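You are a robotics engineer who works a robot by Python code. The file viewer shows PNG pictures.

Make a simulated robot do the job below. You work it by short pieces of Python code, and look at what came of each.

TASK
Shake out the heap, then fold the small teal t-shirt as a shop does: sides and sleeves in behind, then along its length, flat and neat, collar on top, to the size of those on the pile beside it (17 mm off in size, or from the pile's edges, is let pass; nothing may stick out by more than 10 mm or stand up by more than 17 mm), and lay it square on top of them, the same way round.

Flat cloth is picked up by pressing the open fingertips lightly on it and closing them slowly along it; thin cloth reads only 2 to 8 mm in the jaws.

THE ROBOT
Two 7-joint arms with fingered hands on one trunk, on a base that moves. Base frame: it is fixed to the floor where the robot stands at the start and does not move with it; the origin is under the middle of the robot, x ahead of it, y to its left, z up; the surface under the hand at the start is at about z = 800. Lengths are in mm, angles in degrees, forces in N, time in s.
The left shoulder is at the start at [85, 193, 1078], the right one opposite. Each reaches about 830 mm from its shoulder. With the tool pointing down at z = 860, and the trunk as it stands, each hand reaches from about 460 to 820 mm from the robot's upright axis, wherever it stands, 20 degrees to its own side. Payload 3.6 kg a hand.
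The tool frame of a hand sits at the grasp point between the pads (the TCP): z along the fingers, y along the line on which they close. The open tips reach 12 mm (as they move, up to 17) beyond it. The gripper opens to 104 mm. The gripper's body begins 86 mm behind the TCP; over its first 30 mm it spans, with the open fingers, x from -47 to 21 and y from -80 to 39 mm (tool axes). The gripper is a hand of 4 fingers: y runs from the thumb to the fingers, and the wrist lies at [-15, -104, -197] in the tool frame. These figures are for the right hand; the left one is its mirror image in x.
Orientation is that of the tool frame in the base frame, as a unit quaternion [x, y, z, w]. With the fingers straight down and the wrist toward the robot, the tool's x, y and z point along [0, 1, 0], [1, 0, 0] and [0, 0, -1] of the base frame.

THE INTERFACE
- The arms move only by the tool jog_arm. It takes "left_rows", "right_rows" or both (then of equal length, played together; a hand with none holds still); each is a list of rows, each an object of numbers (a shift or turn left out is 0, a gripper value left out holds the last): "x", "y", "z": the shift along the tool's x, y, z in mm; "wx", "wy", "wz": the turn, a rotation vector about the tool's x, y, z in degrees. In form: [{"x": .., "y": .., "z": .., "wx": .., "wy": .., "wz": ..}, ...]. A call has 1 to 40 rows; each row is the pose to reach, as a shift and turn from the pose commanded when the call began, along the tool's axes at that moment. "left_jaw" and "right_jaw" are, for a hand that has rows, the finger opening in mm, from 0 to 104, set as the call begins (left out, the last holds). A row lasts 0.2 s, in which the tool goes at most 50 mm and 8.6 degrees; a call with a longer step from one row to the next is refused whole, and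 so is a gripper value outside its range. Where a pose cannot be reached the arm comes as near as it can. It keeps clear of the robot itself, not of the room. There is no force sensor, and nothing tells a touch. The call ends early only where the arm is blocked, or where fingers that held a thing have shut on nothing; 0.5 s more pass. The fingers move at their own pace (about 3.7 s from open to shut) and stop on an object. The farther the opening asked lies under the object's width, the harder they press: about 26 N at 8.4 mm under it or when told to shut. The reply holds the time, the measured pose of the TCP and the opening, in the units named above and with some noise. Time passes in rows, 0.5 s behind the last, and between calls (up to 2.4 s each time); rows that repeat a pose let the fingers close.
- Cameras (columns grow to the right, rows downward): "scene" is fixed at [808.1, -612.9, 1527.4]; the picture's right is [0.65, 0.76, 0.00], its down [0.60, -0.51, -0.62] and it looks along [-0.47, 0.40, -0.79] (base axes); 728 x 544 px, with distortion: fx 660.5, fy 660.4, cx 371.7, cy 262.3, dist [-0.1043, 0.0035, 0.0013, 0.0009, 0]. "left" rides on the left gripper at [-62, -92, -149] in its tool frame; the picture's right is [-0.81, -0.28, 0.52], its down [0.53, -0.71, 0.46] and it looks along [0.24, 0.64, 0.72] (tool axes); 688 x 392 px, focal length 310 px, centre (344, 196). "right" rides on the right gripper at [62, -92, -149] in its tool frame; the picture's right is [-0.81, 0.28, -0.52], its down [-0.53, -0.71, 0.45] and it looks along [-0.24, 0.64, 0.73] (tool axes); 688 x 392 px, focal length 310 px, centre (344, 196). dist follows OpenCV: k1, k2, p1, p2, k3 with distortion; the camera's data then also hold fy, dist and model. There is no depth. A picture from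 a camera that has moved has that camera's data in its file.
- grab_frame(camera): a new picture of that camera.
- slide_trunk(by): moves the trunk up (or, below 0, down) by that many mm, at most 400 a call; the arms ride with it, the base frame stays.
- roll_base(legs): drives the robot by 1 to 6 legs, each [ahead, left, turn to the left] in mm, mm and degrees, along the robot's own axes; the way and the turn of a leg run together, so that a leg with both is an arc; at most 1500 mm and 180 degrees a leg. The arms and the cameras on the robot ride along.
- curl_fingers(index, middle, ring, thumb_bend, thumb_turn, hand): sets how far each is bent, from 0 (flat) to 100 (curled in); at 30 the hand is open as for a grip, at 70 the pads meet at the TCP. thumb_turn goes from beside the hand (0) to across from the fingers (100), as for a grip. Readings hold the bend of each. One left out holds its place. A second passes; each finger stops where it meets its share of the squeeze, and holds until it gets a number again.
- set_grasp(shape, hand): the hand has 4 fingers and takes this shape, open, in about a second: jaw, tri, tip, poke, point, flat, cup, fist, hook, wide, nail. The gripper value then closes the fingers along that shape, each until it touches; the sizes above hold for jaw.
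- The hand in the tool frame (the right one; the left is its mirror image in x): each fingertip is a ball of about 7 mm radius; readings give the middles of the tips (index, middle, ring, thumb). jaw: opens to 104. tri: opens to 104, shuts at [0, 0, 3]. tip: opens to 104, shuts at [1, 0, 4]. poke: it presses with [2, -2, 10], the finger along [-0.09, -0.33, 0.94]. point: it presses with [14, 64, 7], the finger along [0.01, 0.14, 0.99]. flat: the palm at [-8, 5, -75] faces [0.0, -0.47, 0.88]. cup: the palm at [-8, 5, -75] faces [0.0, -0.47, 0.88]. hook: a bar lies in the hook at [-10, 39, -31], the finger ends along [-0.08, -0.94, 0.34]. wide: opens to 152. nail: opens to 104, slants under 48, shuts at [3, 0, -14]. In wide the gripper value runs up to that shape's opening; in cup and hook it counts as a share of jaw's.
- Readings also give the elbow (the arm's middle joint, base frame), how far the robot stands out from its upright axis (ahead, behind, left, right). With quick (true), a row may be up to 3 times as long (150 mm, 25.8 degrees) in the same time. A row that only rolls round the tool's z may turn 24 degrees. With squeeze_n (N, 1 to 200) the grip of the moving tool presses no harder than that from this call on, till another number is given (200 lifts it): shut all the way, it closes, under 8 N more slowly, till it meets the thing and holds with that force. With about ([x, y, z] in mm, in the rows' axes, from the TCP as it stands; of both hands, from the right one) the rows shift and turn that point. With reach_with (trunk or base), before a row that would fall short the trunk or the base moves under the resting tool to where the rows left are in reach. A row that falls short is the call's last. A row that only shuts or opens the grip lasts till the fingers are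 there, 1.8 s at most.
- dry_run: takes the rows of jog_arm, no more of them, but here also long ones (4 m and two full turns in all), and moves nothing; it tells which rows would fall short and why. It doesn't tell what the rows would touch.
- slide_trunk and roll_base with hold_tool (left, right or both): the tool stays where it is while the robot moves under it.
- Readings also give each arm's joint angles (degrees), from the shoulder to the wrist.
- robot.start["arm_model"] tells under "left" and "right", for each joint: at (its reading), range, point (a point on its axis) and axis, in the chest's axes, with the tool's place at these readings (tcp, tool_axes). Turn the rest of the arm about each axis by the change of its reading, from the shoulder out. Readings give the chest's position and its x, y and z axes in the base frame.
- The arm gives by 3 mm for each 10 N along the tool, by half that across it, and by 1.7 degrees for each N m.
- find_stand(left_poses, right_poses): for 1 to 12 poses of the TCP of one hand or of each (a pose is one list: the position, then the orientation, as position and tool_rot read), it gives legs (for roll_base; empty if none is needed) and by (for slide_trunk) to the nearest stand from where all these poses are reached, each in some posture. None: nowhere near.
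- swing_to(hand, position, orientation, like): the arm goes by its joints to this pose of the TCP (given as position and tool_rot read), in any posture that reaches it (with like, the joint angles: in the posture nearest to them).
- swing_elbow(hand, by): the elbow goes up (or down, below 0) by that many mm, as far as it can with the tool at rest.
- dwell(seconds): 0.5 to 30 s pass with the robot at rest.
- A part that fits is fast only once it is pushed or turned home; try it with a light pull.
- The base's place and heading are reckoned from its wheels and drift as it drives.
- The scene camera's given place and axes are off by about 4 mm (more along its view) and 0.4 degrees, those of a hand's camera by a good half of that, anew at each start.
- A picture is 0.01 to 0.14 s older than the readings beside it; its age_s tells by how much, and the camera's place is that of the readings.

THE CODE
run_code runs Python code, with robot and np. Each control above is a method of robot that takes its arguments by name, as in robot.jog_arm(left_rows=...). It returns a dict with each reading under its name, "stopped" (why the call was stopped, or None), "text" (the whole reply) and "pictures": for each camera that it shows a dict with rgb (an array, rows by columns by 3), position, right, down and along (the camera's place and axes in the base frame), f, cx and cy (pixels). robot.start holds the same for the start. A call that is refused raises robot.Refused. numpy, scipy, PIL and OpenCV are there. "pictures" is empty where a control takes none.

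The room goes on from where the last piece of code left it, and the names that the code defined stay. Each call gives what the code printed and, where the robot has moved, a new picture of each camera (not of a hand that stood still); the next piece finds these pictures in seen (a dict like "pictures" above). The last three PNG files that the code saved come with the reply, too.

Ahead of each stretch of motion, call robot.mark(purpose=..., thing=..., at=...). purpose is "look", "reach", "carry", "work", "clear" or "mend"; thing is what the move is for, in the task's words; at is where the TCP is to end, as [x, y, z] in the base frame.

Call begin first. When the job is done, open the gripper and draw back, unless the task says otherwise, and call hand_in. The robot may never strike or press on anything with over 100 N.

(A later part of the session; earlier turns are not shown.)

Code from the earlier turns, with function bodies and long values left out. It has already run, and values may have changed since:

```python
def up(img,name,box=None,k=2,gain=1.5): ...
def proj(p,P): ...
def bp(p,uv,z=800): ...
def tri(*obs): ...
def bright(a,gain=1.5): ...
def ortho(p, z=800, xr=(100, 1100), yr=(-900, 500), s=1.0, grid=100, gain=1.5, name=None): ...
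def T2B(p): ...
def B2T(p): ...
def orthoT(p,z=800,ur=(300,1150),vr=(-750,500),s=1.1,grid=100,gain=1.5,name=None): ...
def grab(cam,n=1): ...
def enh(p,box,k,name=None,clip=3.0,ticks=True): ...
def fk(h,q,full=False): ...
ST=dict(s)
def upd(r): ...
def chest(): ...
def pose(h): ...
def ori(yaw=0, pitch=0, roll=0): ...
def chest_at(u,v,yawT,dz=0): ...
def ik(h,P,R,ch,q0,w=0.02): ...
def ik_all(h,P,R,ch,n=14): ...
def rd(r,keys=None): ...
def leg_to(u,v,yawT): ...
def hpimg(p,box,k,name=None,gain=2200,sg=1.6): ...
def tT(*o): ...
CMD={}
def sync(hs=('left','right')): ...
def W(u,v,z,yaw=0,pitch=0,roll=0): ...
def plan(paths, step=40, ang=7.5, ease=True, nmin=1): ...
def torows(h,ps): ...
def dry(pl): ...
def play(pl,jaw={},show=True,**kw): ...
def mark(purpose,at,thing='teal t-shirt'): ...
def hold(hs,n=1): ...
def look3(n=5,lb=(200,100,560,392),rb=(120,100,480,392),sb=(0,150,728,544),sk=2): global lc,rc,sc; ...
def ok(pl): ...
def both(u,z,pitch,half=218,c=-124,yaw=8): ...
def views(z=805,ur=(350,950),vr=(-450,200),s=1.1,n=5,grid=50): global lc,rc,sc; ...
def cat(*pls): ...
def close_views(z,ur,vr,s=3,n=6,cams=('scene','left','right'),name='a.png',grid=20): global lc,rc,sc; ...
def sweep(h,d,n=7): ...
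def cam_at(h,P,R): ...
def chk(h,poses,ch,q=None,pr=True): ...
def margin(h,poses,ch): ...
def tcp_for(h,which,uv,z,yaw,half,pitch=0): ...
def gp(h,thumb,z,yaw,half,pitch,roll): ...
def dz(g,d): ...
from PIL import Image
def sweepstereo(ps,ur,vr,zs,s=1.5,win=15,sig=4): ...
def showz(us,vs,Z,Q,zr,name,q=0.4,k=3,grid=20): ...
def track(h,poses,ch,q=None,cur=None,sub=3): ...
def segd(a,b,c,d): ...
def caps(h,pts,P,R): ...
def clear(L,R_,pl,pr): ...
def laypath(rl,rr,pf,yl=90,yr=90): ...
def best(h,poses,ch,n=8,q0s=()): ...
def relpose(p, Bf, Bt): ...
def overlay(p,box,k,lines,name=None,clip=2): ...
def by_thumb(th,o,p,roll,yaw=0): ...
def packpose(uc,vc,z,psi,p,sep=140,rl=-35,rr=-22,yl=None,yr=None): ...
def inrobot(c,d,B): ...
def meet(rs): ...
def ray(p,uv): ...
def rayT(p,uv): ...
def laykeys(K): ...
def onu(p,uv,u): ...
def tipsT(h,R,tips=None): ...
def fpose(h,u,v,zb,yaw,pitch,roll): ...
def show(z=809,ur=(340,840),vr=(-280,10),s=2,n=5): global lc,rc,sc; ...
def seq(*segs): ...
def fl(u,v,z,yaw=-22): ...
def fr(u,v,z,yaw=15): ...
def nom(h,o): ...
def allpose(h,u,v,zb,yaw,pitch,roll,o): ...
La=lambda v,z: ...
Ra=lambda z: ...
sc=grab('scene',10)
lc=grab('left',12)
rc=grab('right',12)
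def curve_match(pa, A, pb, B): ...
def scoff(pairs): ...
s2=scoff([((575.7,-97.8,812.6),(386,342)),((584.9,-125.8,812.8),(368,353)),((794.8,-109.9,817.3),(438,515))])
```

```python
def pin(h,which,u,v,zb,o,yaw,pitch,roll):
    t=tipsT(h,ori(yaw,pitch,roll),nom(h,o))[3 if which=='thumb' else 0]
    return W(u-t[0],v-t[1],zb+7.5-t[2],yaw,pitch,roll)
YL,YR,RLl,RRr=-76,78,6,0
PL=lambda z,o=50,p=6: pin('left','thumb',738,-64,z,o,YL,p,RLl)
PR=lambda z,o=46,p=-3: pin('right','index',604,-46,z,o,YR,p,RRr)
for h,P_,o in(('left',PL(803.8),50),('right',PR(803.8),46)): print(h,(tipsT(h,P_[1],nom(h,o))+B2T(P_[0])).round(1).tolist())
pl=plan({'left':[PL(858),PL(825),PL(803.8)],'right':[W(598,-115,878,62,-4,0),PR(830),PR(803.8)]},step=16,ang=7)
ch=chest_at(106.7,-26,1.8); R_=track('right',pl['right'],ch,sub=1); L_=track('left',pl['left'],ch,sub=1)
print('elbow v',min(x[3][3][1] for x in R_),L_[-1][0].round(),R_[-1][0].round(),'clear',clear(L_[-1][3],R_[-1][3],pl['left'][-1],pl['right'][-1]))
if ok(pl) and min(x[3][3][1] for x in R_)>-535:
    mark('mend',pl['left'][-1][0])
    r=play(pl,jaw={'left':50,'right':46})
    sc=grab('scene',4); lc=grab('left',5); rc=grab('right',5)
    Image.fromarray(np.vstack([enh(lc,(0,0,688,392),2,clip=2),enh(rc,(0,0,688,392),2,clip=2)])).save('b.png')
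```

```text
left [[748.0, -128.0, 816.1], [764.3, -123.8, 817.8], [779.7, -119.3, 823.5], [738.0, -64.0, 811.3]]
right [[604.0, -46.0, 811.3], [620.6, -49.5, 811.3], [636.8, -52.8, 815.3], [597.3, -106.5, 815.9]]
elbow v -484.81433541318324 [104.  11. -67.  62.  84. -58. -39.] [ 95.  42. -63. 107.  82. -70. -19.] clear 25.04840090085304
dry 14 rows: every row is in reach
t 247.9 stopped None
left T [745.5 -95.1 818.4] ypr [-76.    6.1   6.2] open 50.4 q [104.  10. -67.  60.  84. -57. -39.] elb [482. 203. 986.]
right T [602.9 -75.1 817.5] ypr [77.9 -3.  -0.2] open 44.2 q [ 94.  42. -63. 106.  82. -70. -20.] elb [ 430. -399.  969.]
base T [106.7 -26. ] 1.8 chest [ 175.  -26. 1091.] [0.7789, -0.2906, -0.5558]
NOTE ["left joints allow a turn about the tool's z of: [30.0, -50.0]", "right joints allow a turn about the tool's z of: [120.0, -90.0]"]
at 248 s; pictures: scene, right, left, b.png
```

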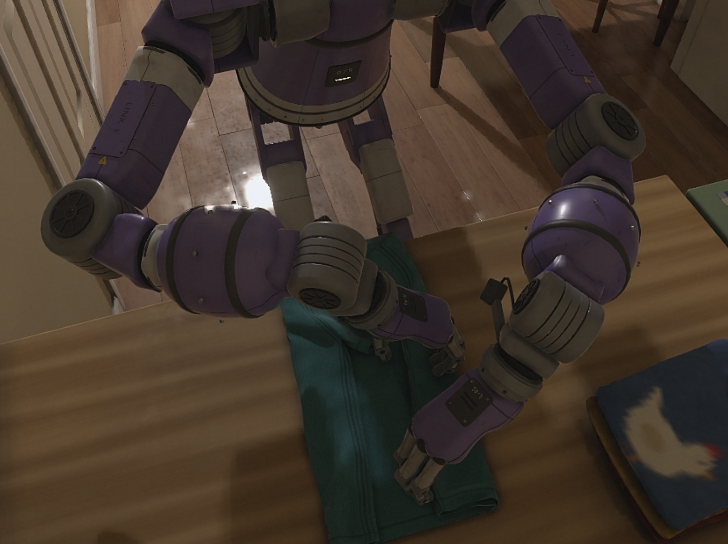

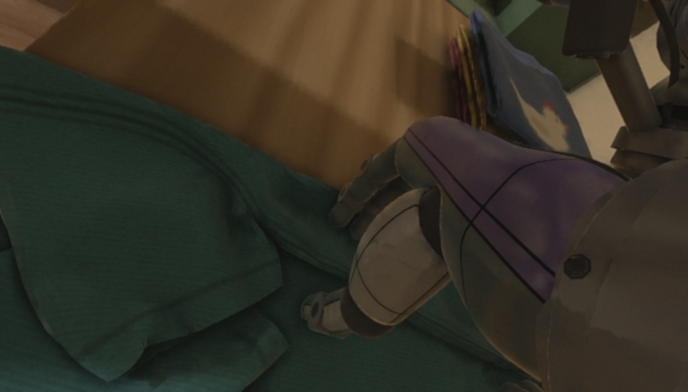

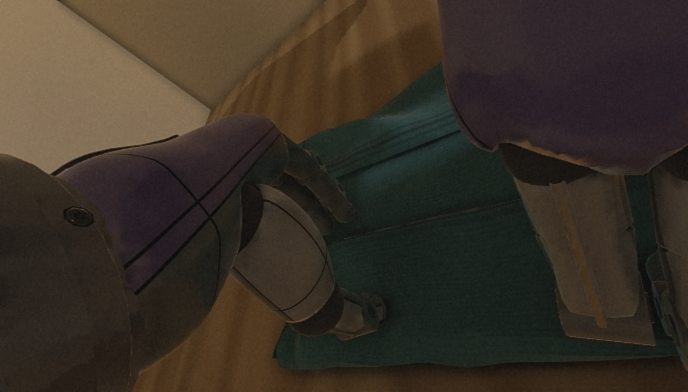

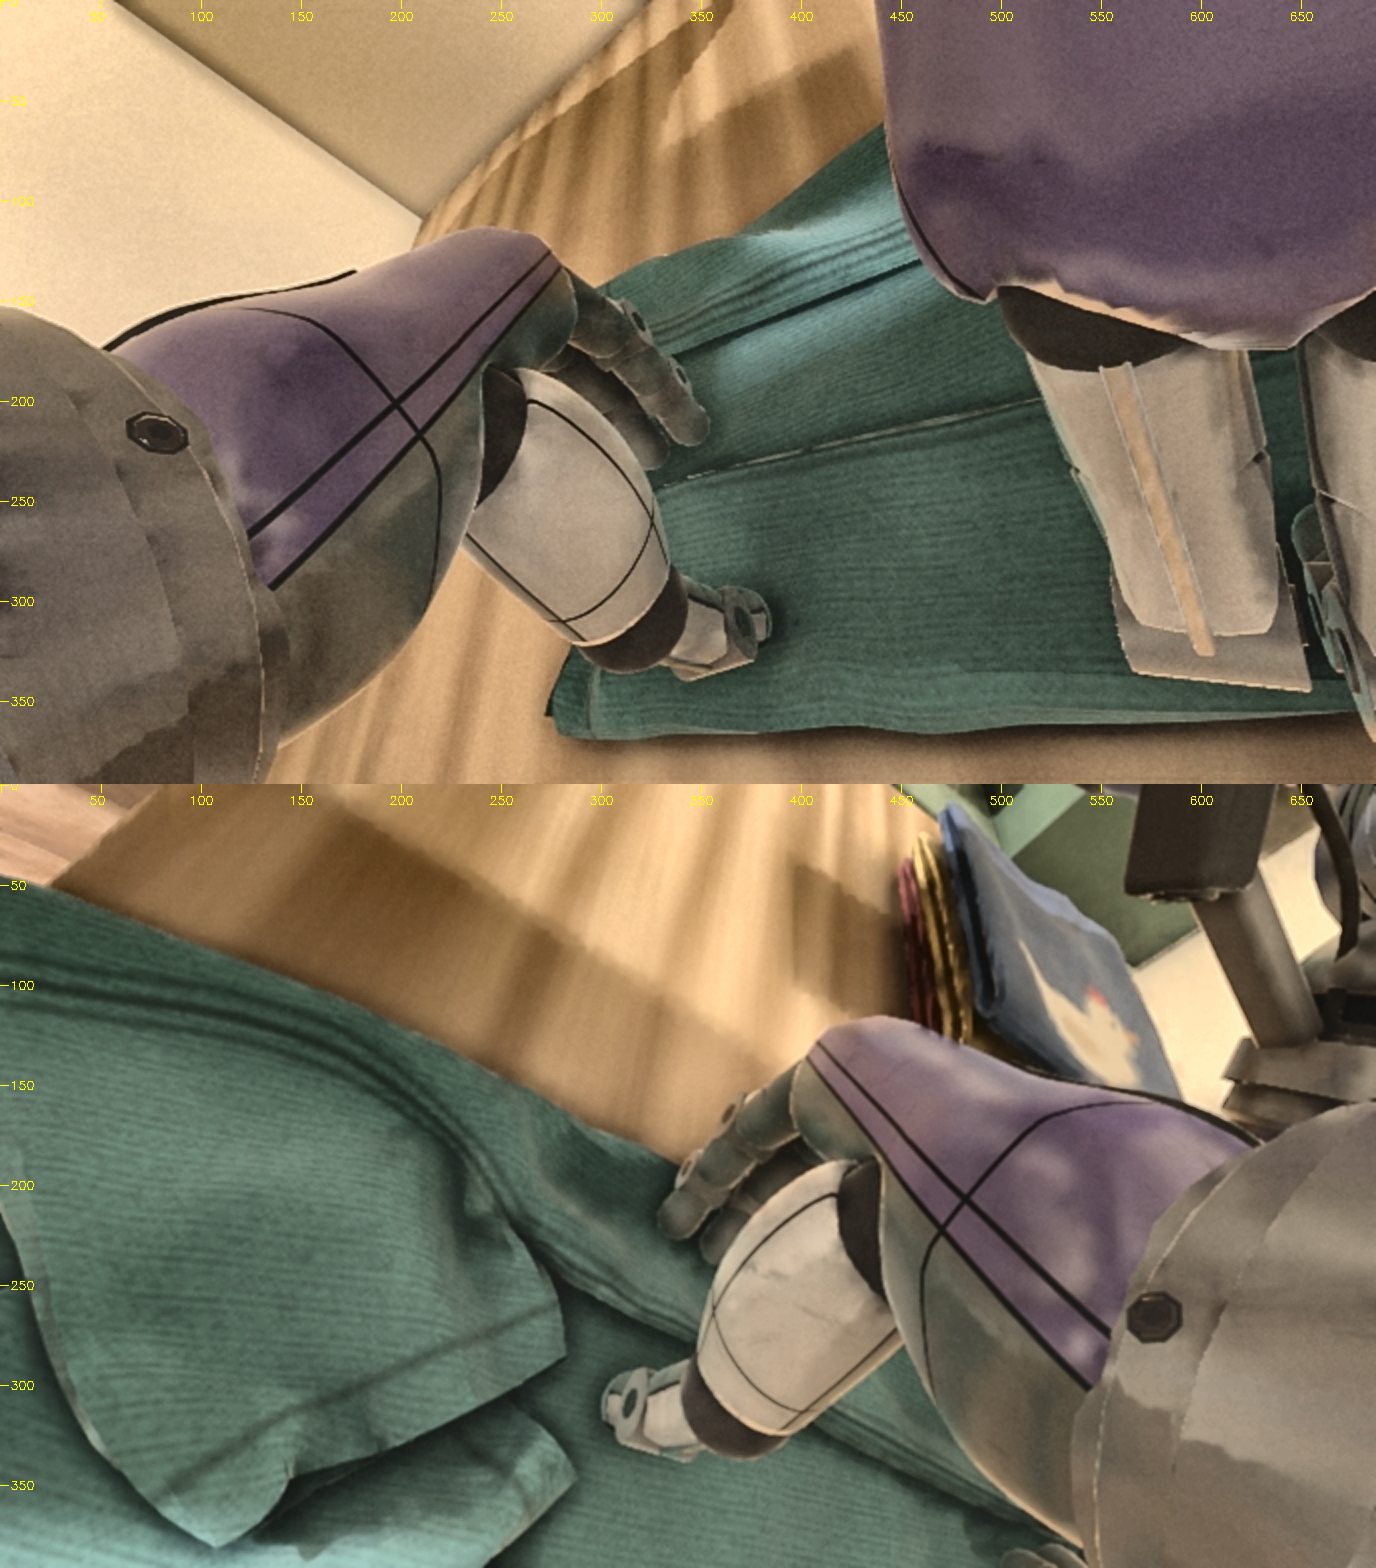

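```python
print('edge'); curve_match(lc,[(400,224),(450,214),(500,204)],rc,[(410,313),(450,333),(500,357),(540,375)])
rows={'left':[],'right':[]}
for i in range(11):
    oL=max(0,50-5.6*(i+1)); oR=max(0,45-5.6*(i+1))
    pL=np.interp(oL,[0,12,25,50],[11,10.5,7.5,5]); zL=np.interp(oL,[0,12],[807,803.8])
    pR=np.interp(oR,[0,12,25,46],[-6,-5.5,-3.6,-2.3]); zR=np.interp(oR,[0,12],[805.5,803.8])
    rows['left'].append(PL(zL,oL,pL)); rows['right'].append(PR(zR,oR,pR))
if ok(rows):
    r=play(rows,jaw={'left':0,'right':0})
    print(ST['left_fingertips'],ST['right_fingertips'])
    sc=grab('scene',4); lc=grab('left',5); rc=grab('right',5)
    Image.fromarray(np.vstack([enh(lc,(0,0,688,392),2,clip=2),enh(rc,(0,0,688,392),2,clip=2)])).save('b.png'); enh(sc,(280,220,530,544),4,'a.png',clip=2.5)
```

```text
edge
   [ 708.2 -102.9  815.6] [0.3 0.3]
   [681.2 -98.3 814.1] [0.1 0.1]
   [658.9 -94.4 813.6] [0.9 0.9]
dry 11 rows: every row is in reach
t 250.6 stopped None
left T [739.8 -70.3 818.7] ypr [-75.9  10.8   6.1] open 0.0 q [100.  16. -64.  68.  86. -55. -41.] elb [470. 238. 969.]
right T [608.1 -53.1 818.5] ypr [78.  -5.8 -0.2] open 0.0 q [ 97.  37. -64. 104.  79. -73. -16.] elb [ 448. -375.  970.]
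base T [106.7 -26. ] 1.8 chest [ 175.  -26. 1090.] [0.7788, -0.2905, -0.556]
NOTE ["left joints allow a turn about the tool's z of: [40.0, -60.0]", "right joints allow a turn about the tool's z of: [110.0, -90.0]"]
[[-5.9, 2.8, 4.1], [11.1, 0.3, 4.9], [28.2, 0.0, 0.1], [0.6, -5.2, 3.5]] [[7.1, 2.8, 4.6], [-12.4, 0.8, 3.5], [-26.6, -0.8, 0.4], [-1.1, -7.3, 3.8]]
at 251 s; pictures: scene, right, left, b.png, a.png
```

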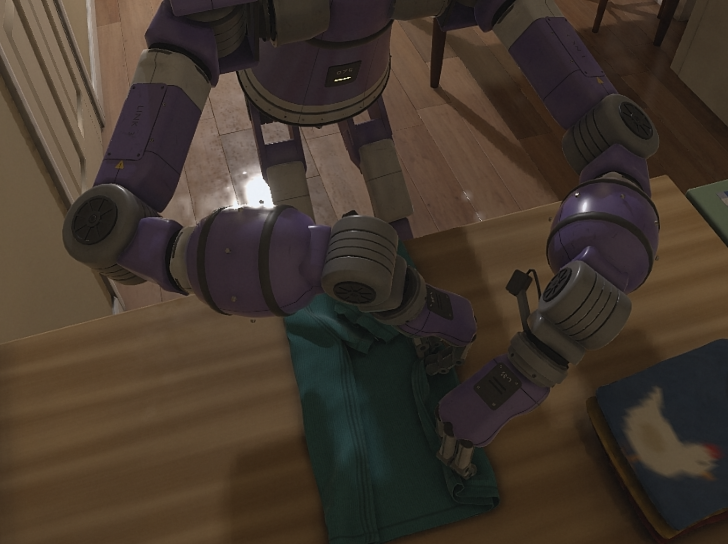

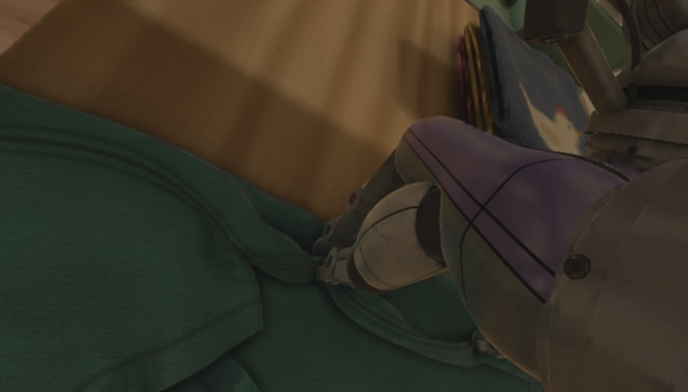

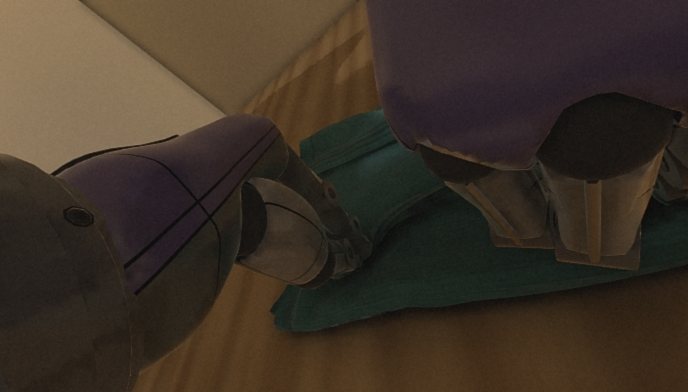

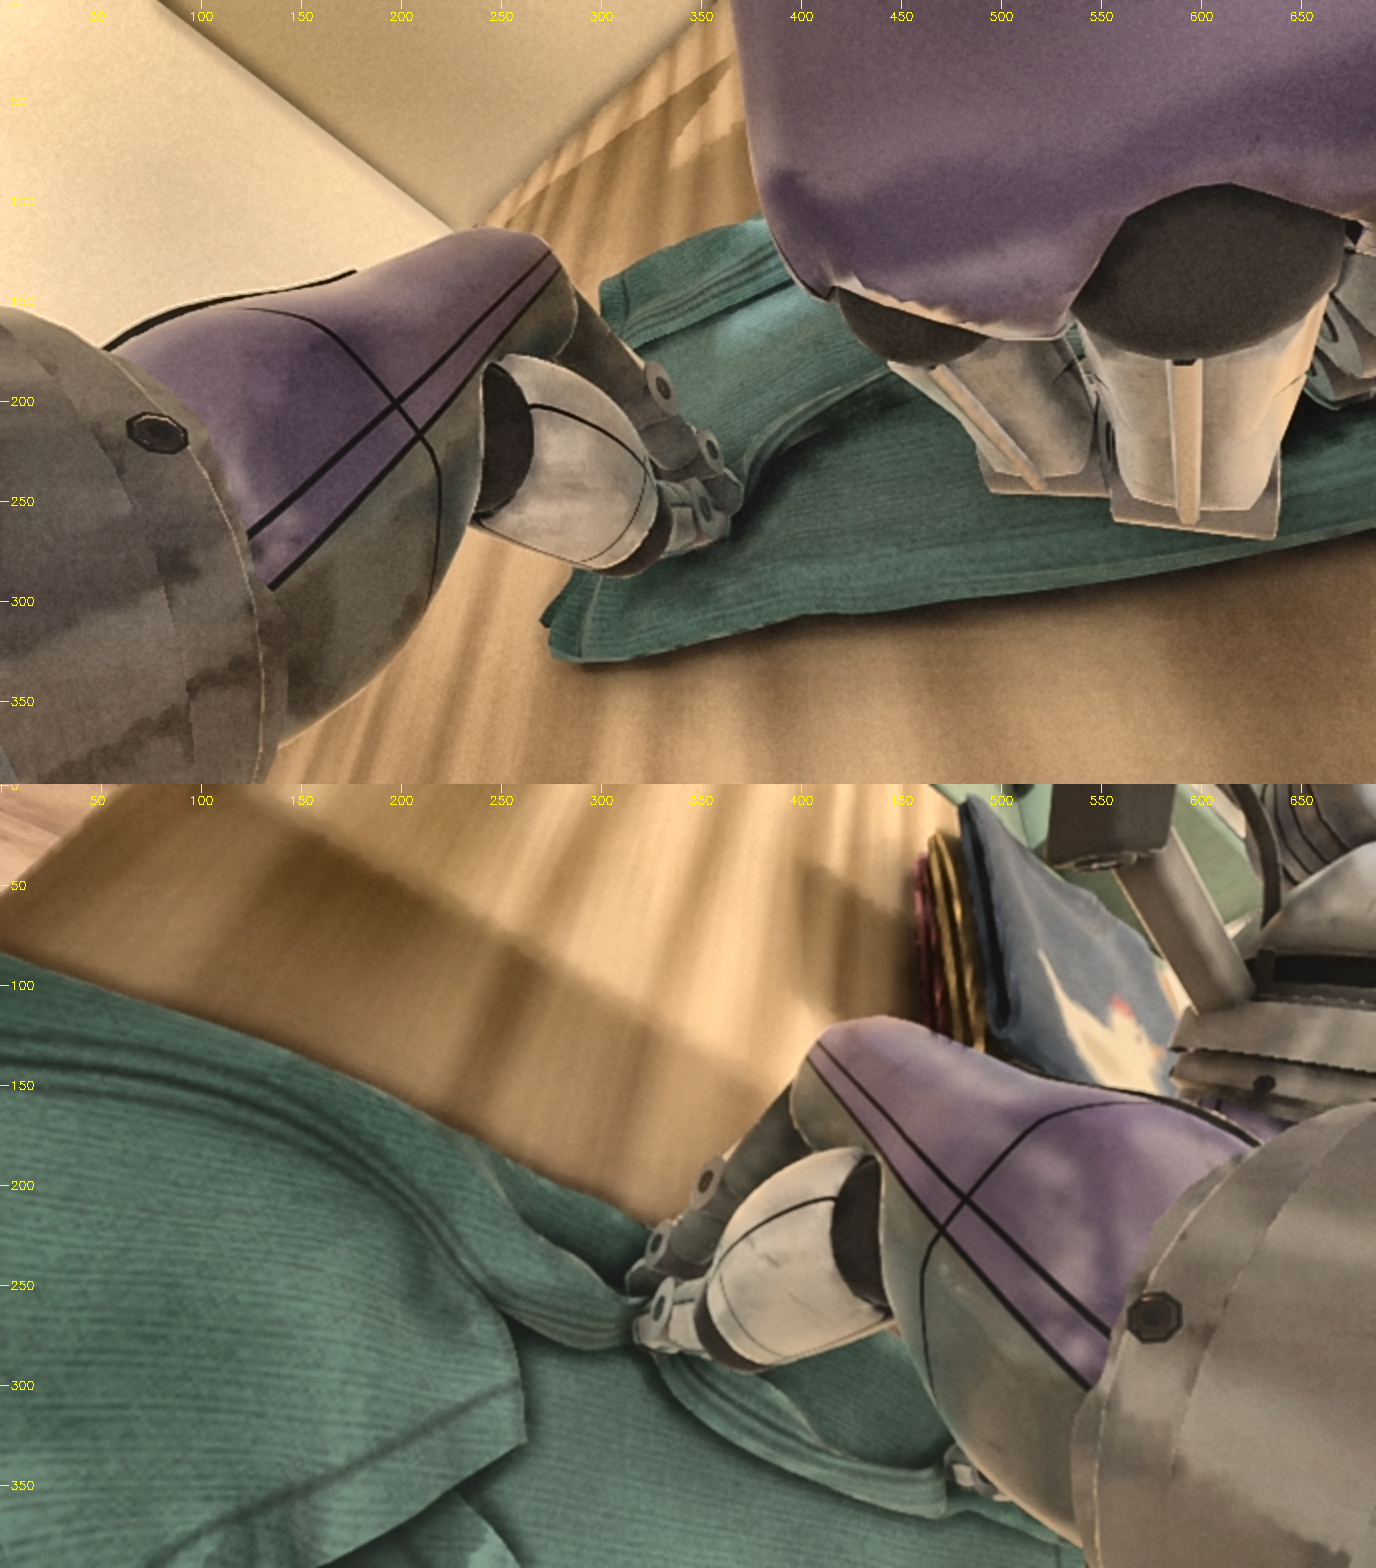

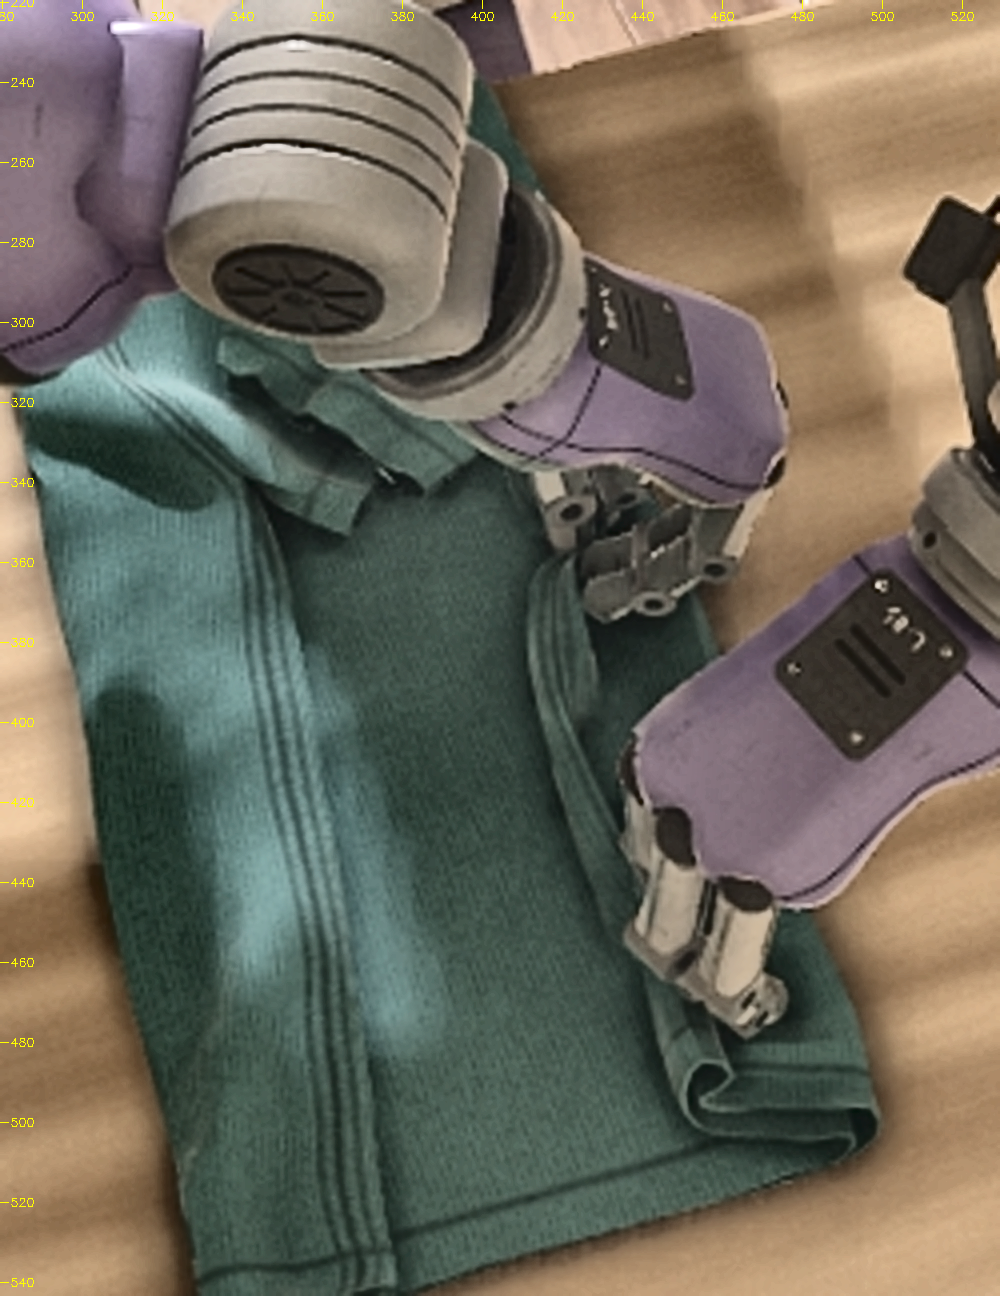

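```python
def shift(h,du,dv,dz): return (CMD[h][0]+T2B([du,dv,dz]),CMD[h][1])
pl=plan({'left':[shift('left',0,-8,32)],'right':[shift('right',-1,-8,32)]},step=9)
if ok(pl):
    r=play(pl)
    print(ST['left_fingertips'],ST['right_fingertips'])
    sc=grab('scene',4); lc=grab('left',5); rc=grab('right',5)
    Image.fromarray(np.vstack([enh(lc,(0,0,688,392),2,clip=2),enh(rc,(0,0,688,392),2,clip=2)])).save('b.png'); enh(sc,(280,220,530,544),4,'a.png',clip=2.5)
```

```text
dry 5 rows: every row is in reach
t 254.4 stopped None
left T [739.2 -78.7 851.1] ypr [-75.9  10.8   6.1] open 0.0 q [103.  16. -63.  69.  86. -58. -38.] elb [476. 235. 984.]
right T [607.1 -60.7 850.4] ypr [78.  -5.8 -0.2] open 0.0 q [100.  38. -62. 105.  82. -76. -16.] elb [ 449. -379.  984.]
base T [106.7 -26. ] 1.8 chest [ 175.  -26. 1090.] [0.7788, -0.2905, -0.556]
NOTE ["left joints allow a turn about the tool's z of: [40.0, -60.0]", "right joints allow a turn about the tool's z of: [110.0, -90.0]"]
[[-7.4, 4.3, 4.4], [11.2, 3.5, 3.9], [27.9, 3.7, 0.3], [0.8, -4.7, 3.4]] [[7.1, 2.8, 4.6], [-10.3, 0.9, 3.9], [-26.6, -0.8, 0.4], [-1.0, -5.4, 4.3]]
at 255 s; pictures: scene, right, left, b.png, a.png
```

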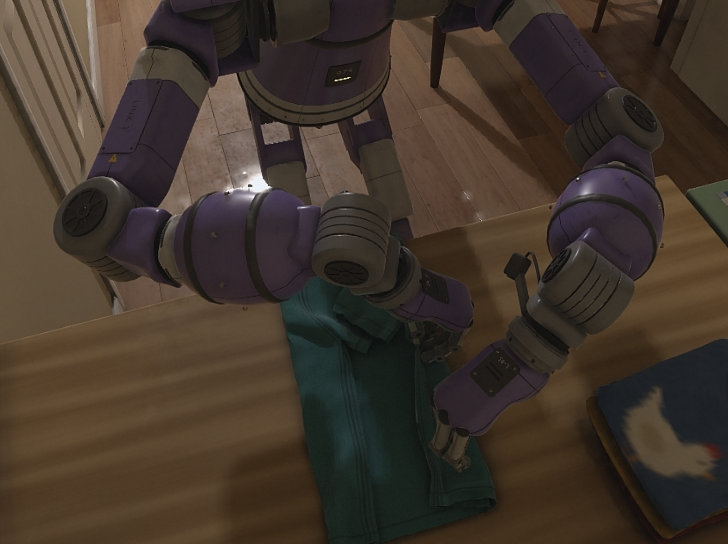

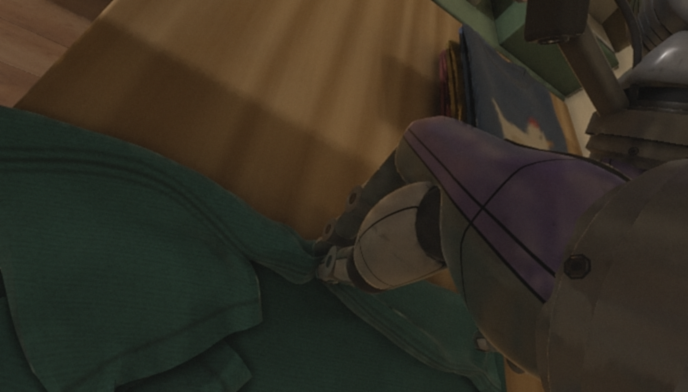

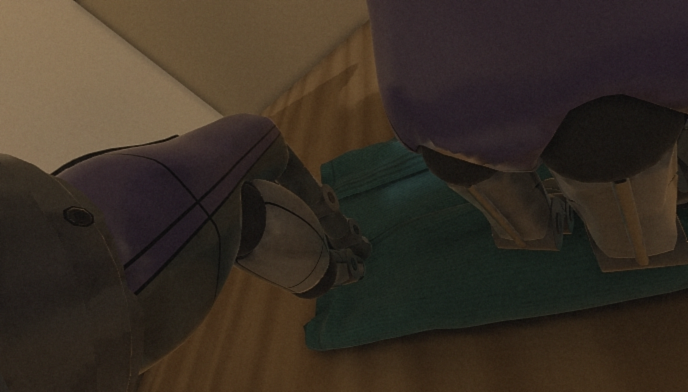

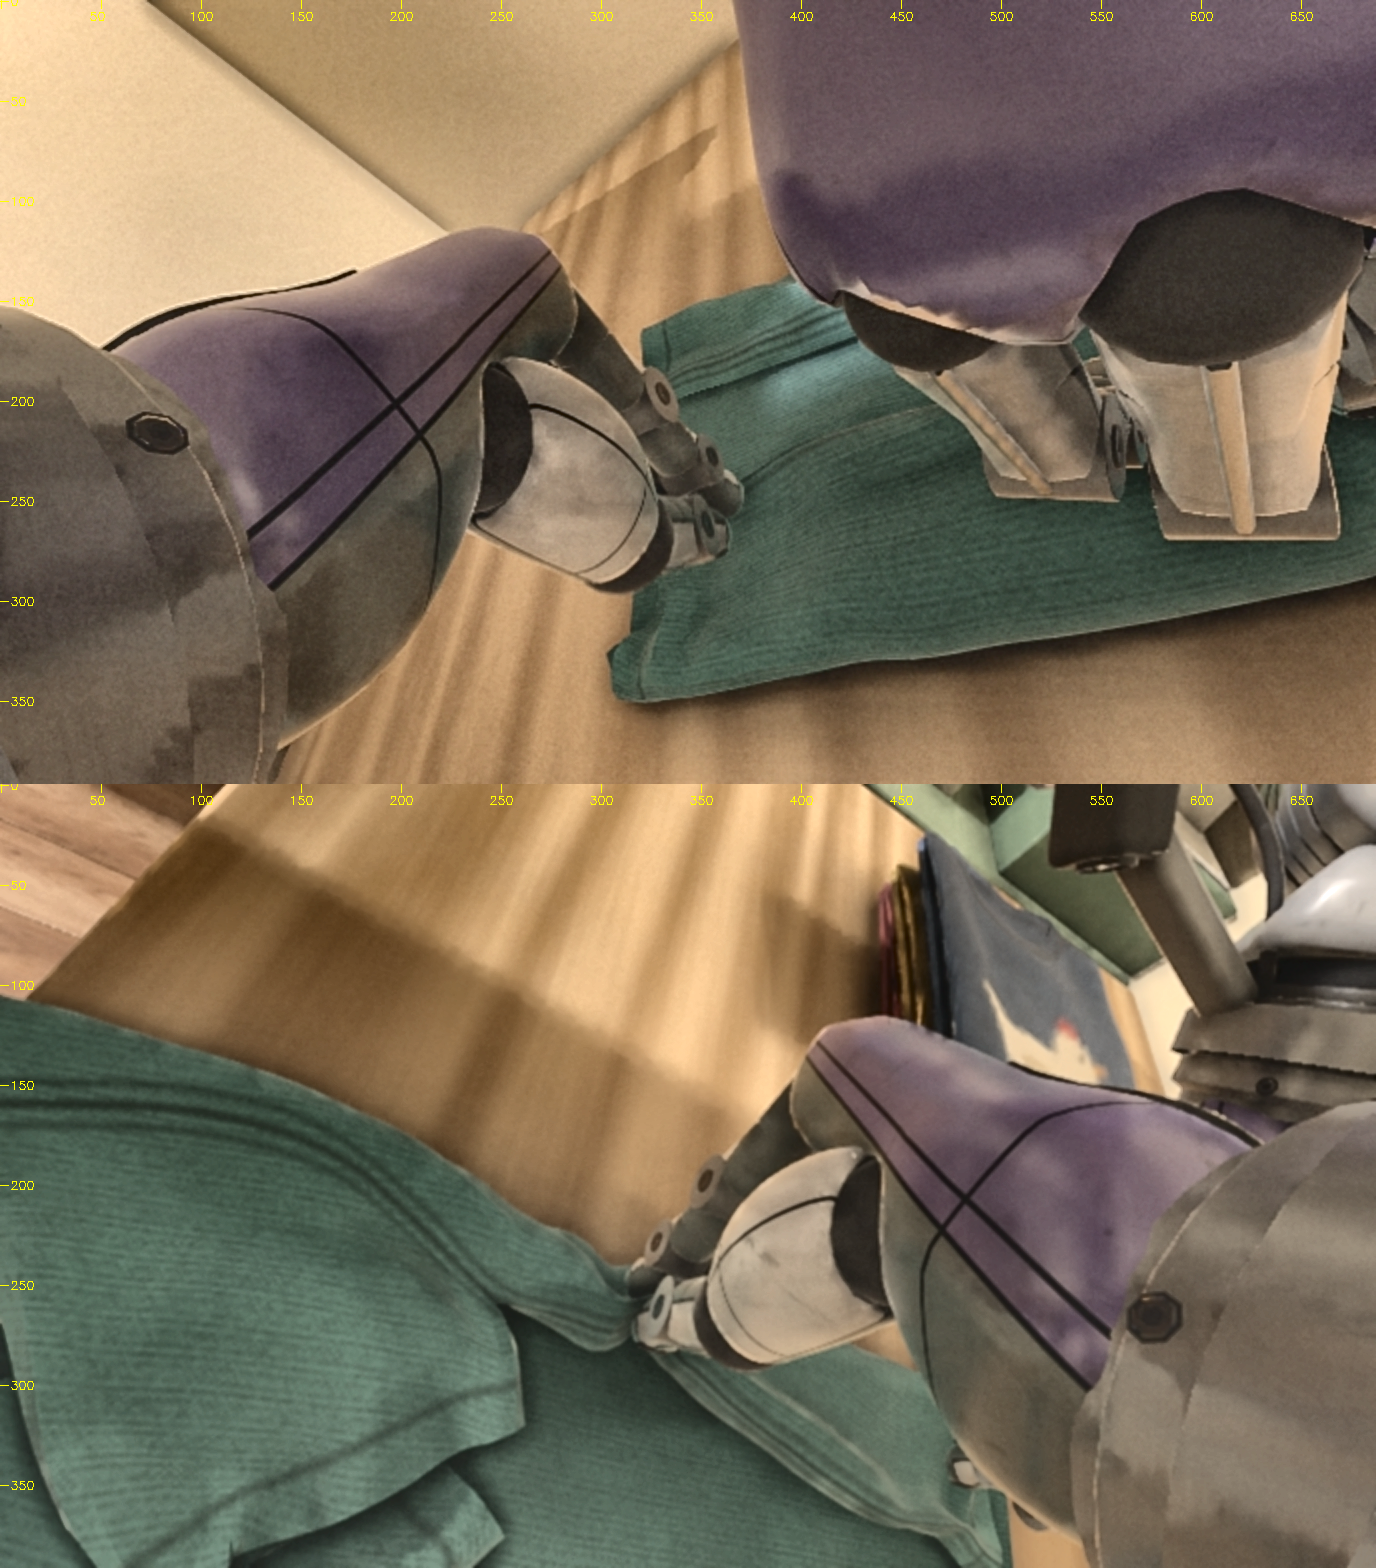

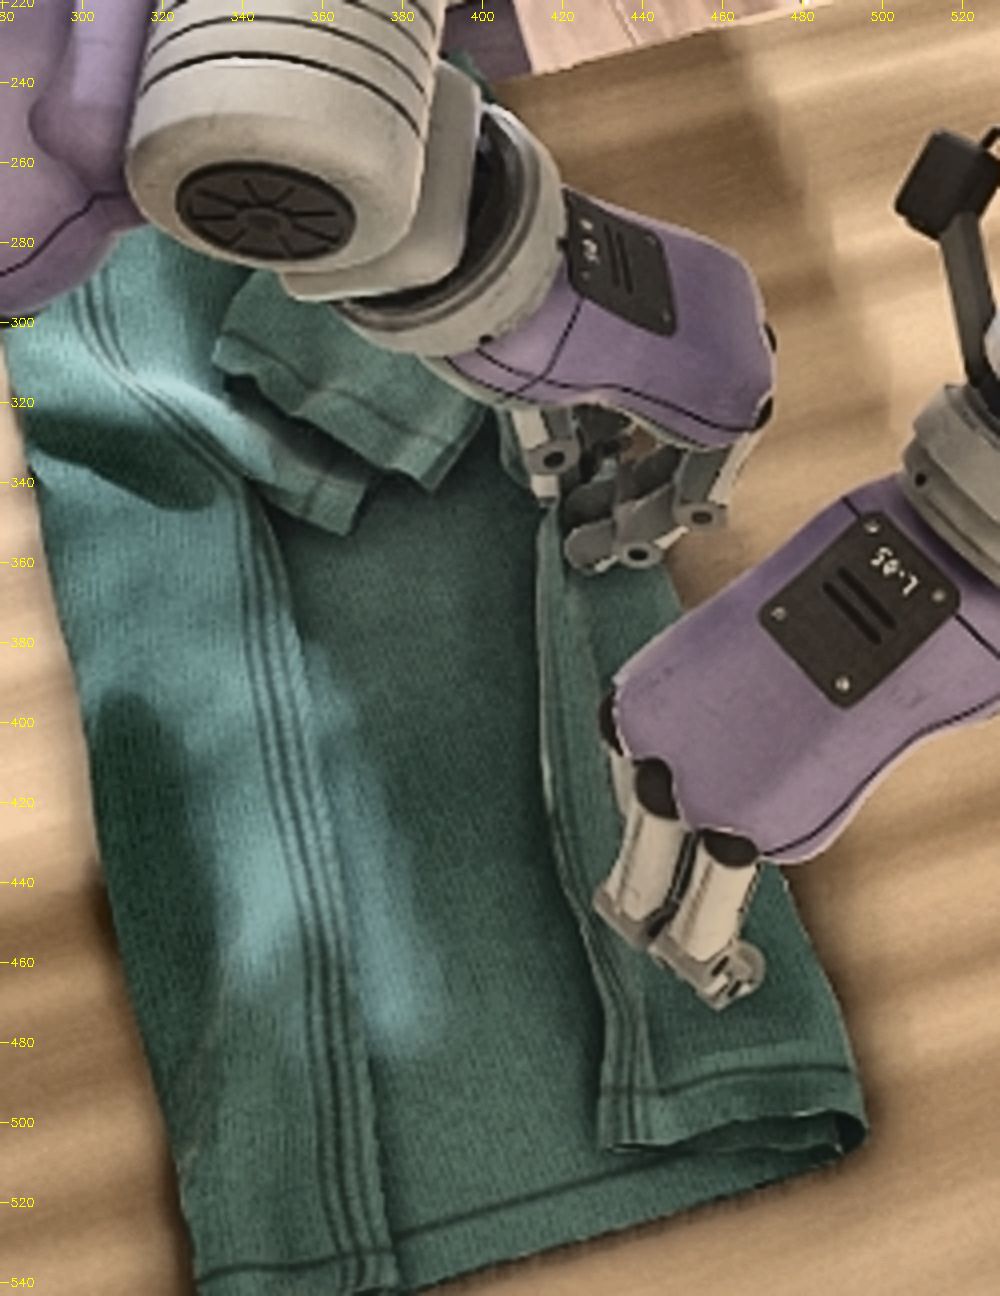

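```python
sc=grab('scene',8); lc=grab('left',8); rc=grab('right',8)
s2=dict(sc); s2['position']=np.array(sc['position'])+T2B([2.4,9.8,0])
enh(rc,(280,230,540,392),5,'a.png',clip=3); enh(lc,(290,150,520,360),5,'b.png',clip=3)
print('free edge (scene + right)'); curve_match(s2,[(415,370),(415,400),(419,430),(428,455),(430,480)],rc,[(325,288),(360,316),(400,346),(440,372),(470,385),(480,392)])
print('left cam edge'); curve_match(lc,[(375,240),(400,222),(430,210),(460,203)],s2,[(415,370),(415,400),(419,430),(428,455),(430,480),(429,505)])
for z in(815,825,835): print(z,[B2T(bp(s2,uv,z)).round().tolist()[:2] for uv in[(428,455),(430,480),(429,505),(497,500),(478,440),(447,360)]])
```

```text
free edge (scene + right)
   [626.2 -76.9 818.2] [0.1 0.1]
   [664.  -91.  818.5] [0.1 0.1]
   [696.5 -97.4 807.1] [0. 0.]
   [716.8 -91.4 774.4] [0.1 0.1]
   [ 746.7 -100.6  776.3] [0. 0.]
left cam edge
   [ 735.7 -102.4  824.2] [0.1 0.1]
   [ 711.  -102.5  831.4] [0.3 0.3]
   [689.4 -99.  834.4] [0.1 0.1]
   [671.6 -94.6 835.2] [0. 0.]
815 [[731.0, -100.0], [759.0, -108.0], [785.0, -119.0], [803.0, -47.0], [732.0, -39.0], [624.0, -34.0]]
825 [[735.0, -102.0], [762.0, -110.0], [787.0, -121.0], [806.0, -50.0], [736.0, -42.0], [629.0, -37.0]]
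835 [[738.0, -104.0], [765.0, -112.0], [790.0, -123.0], [808.0, -53.0], [740.0, -45.0], [634.0, -40.0]]
at 257 s; pictures: a.png, b.png
```

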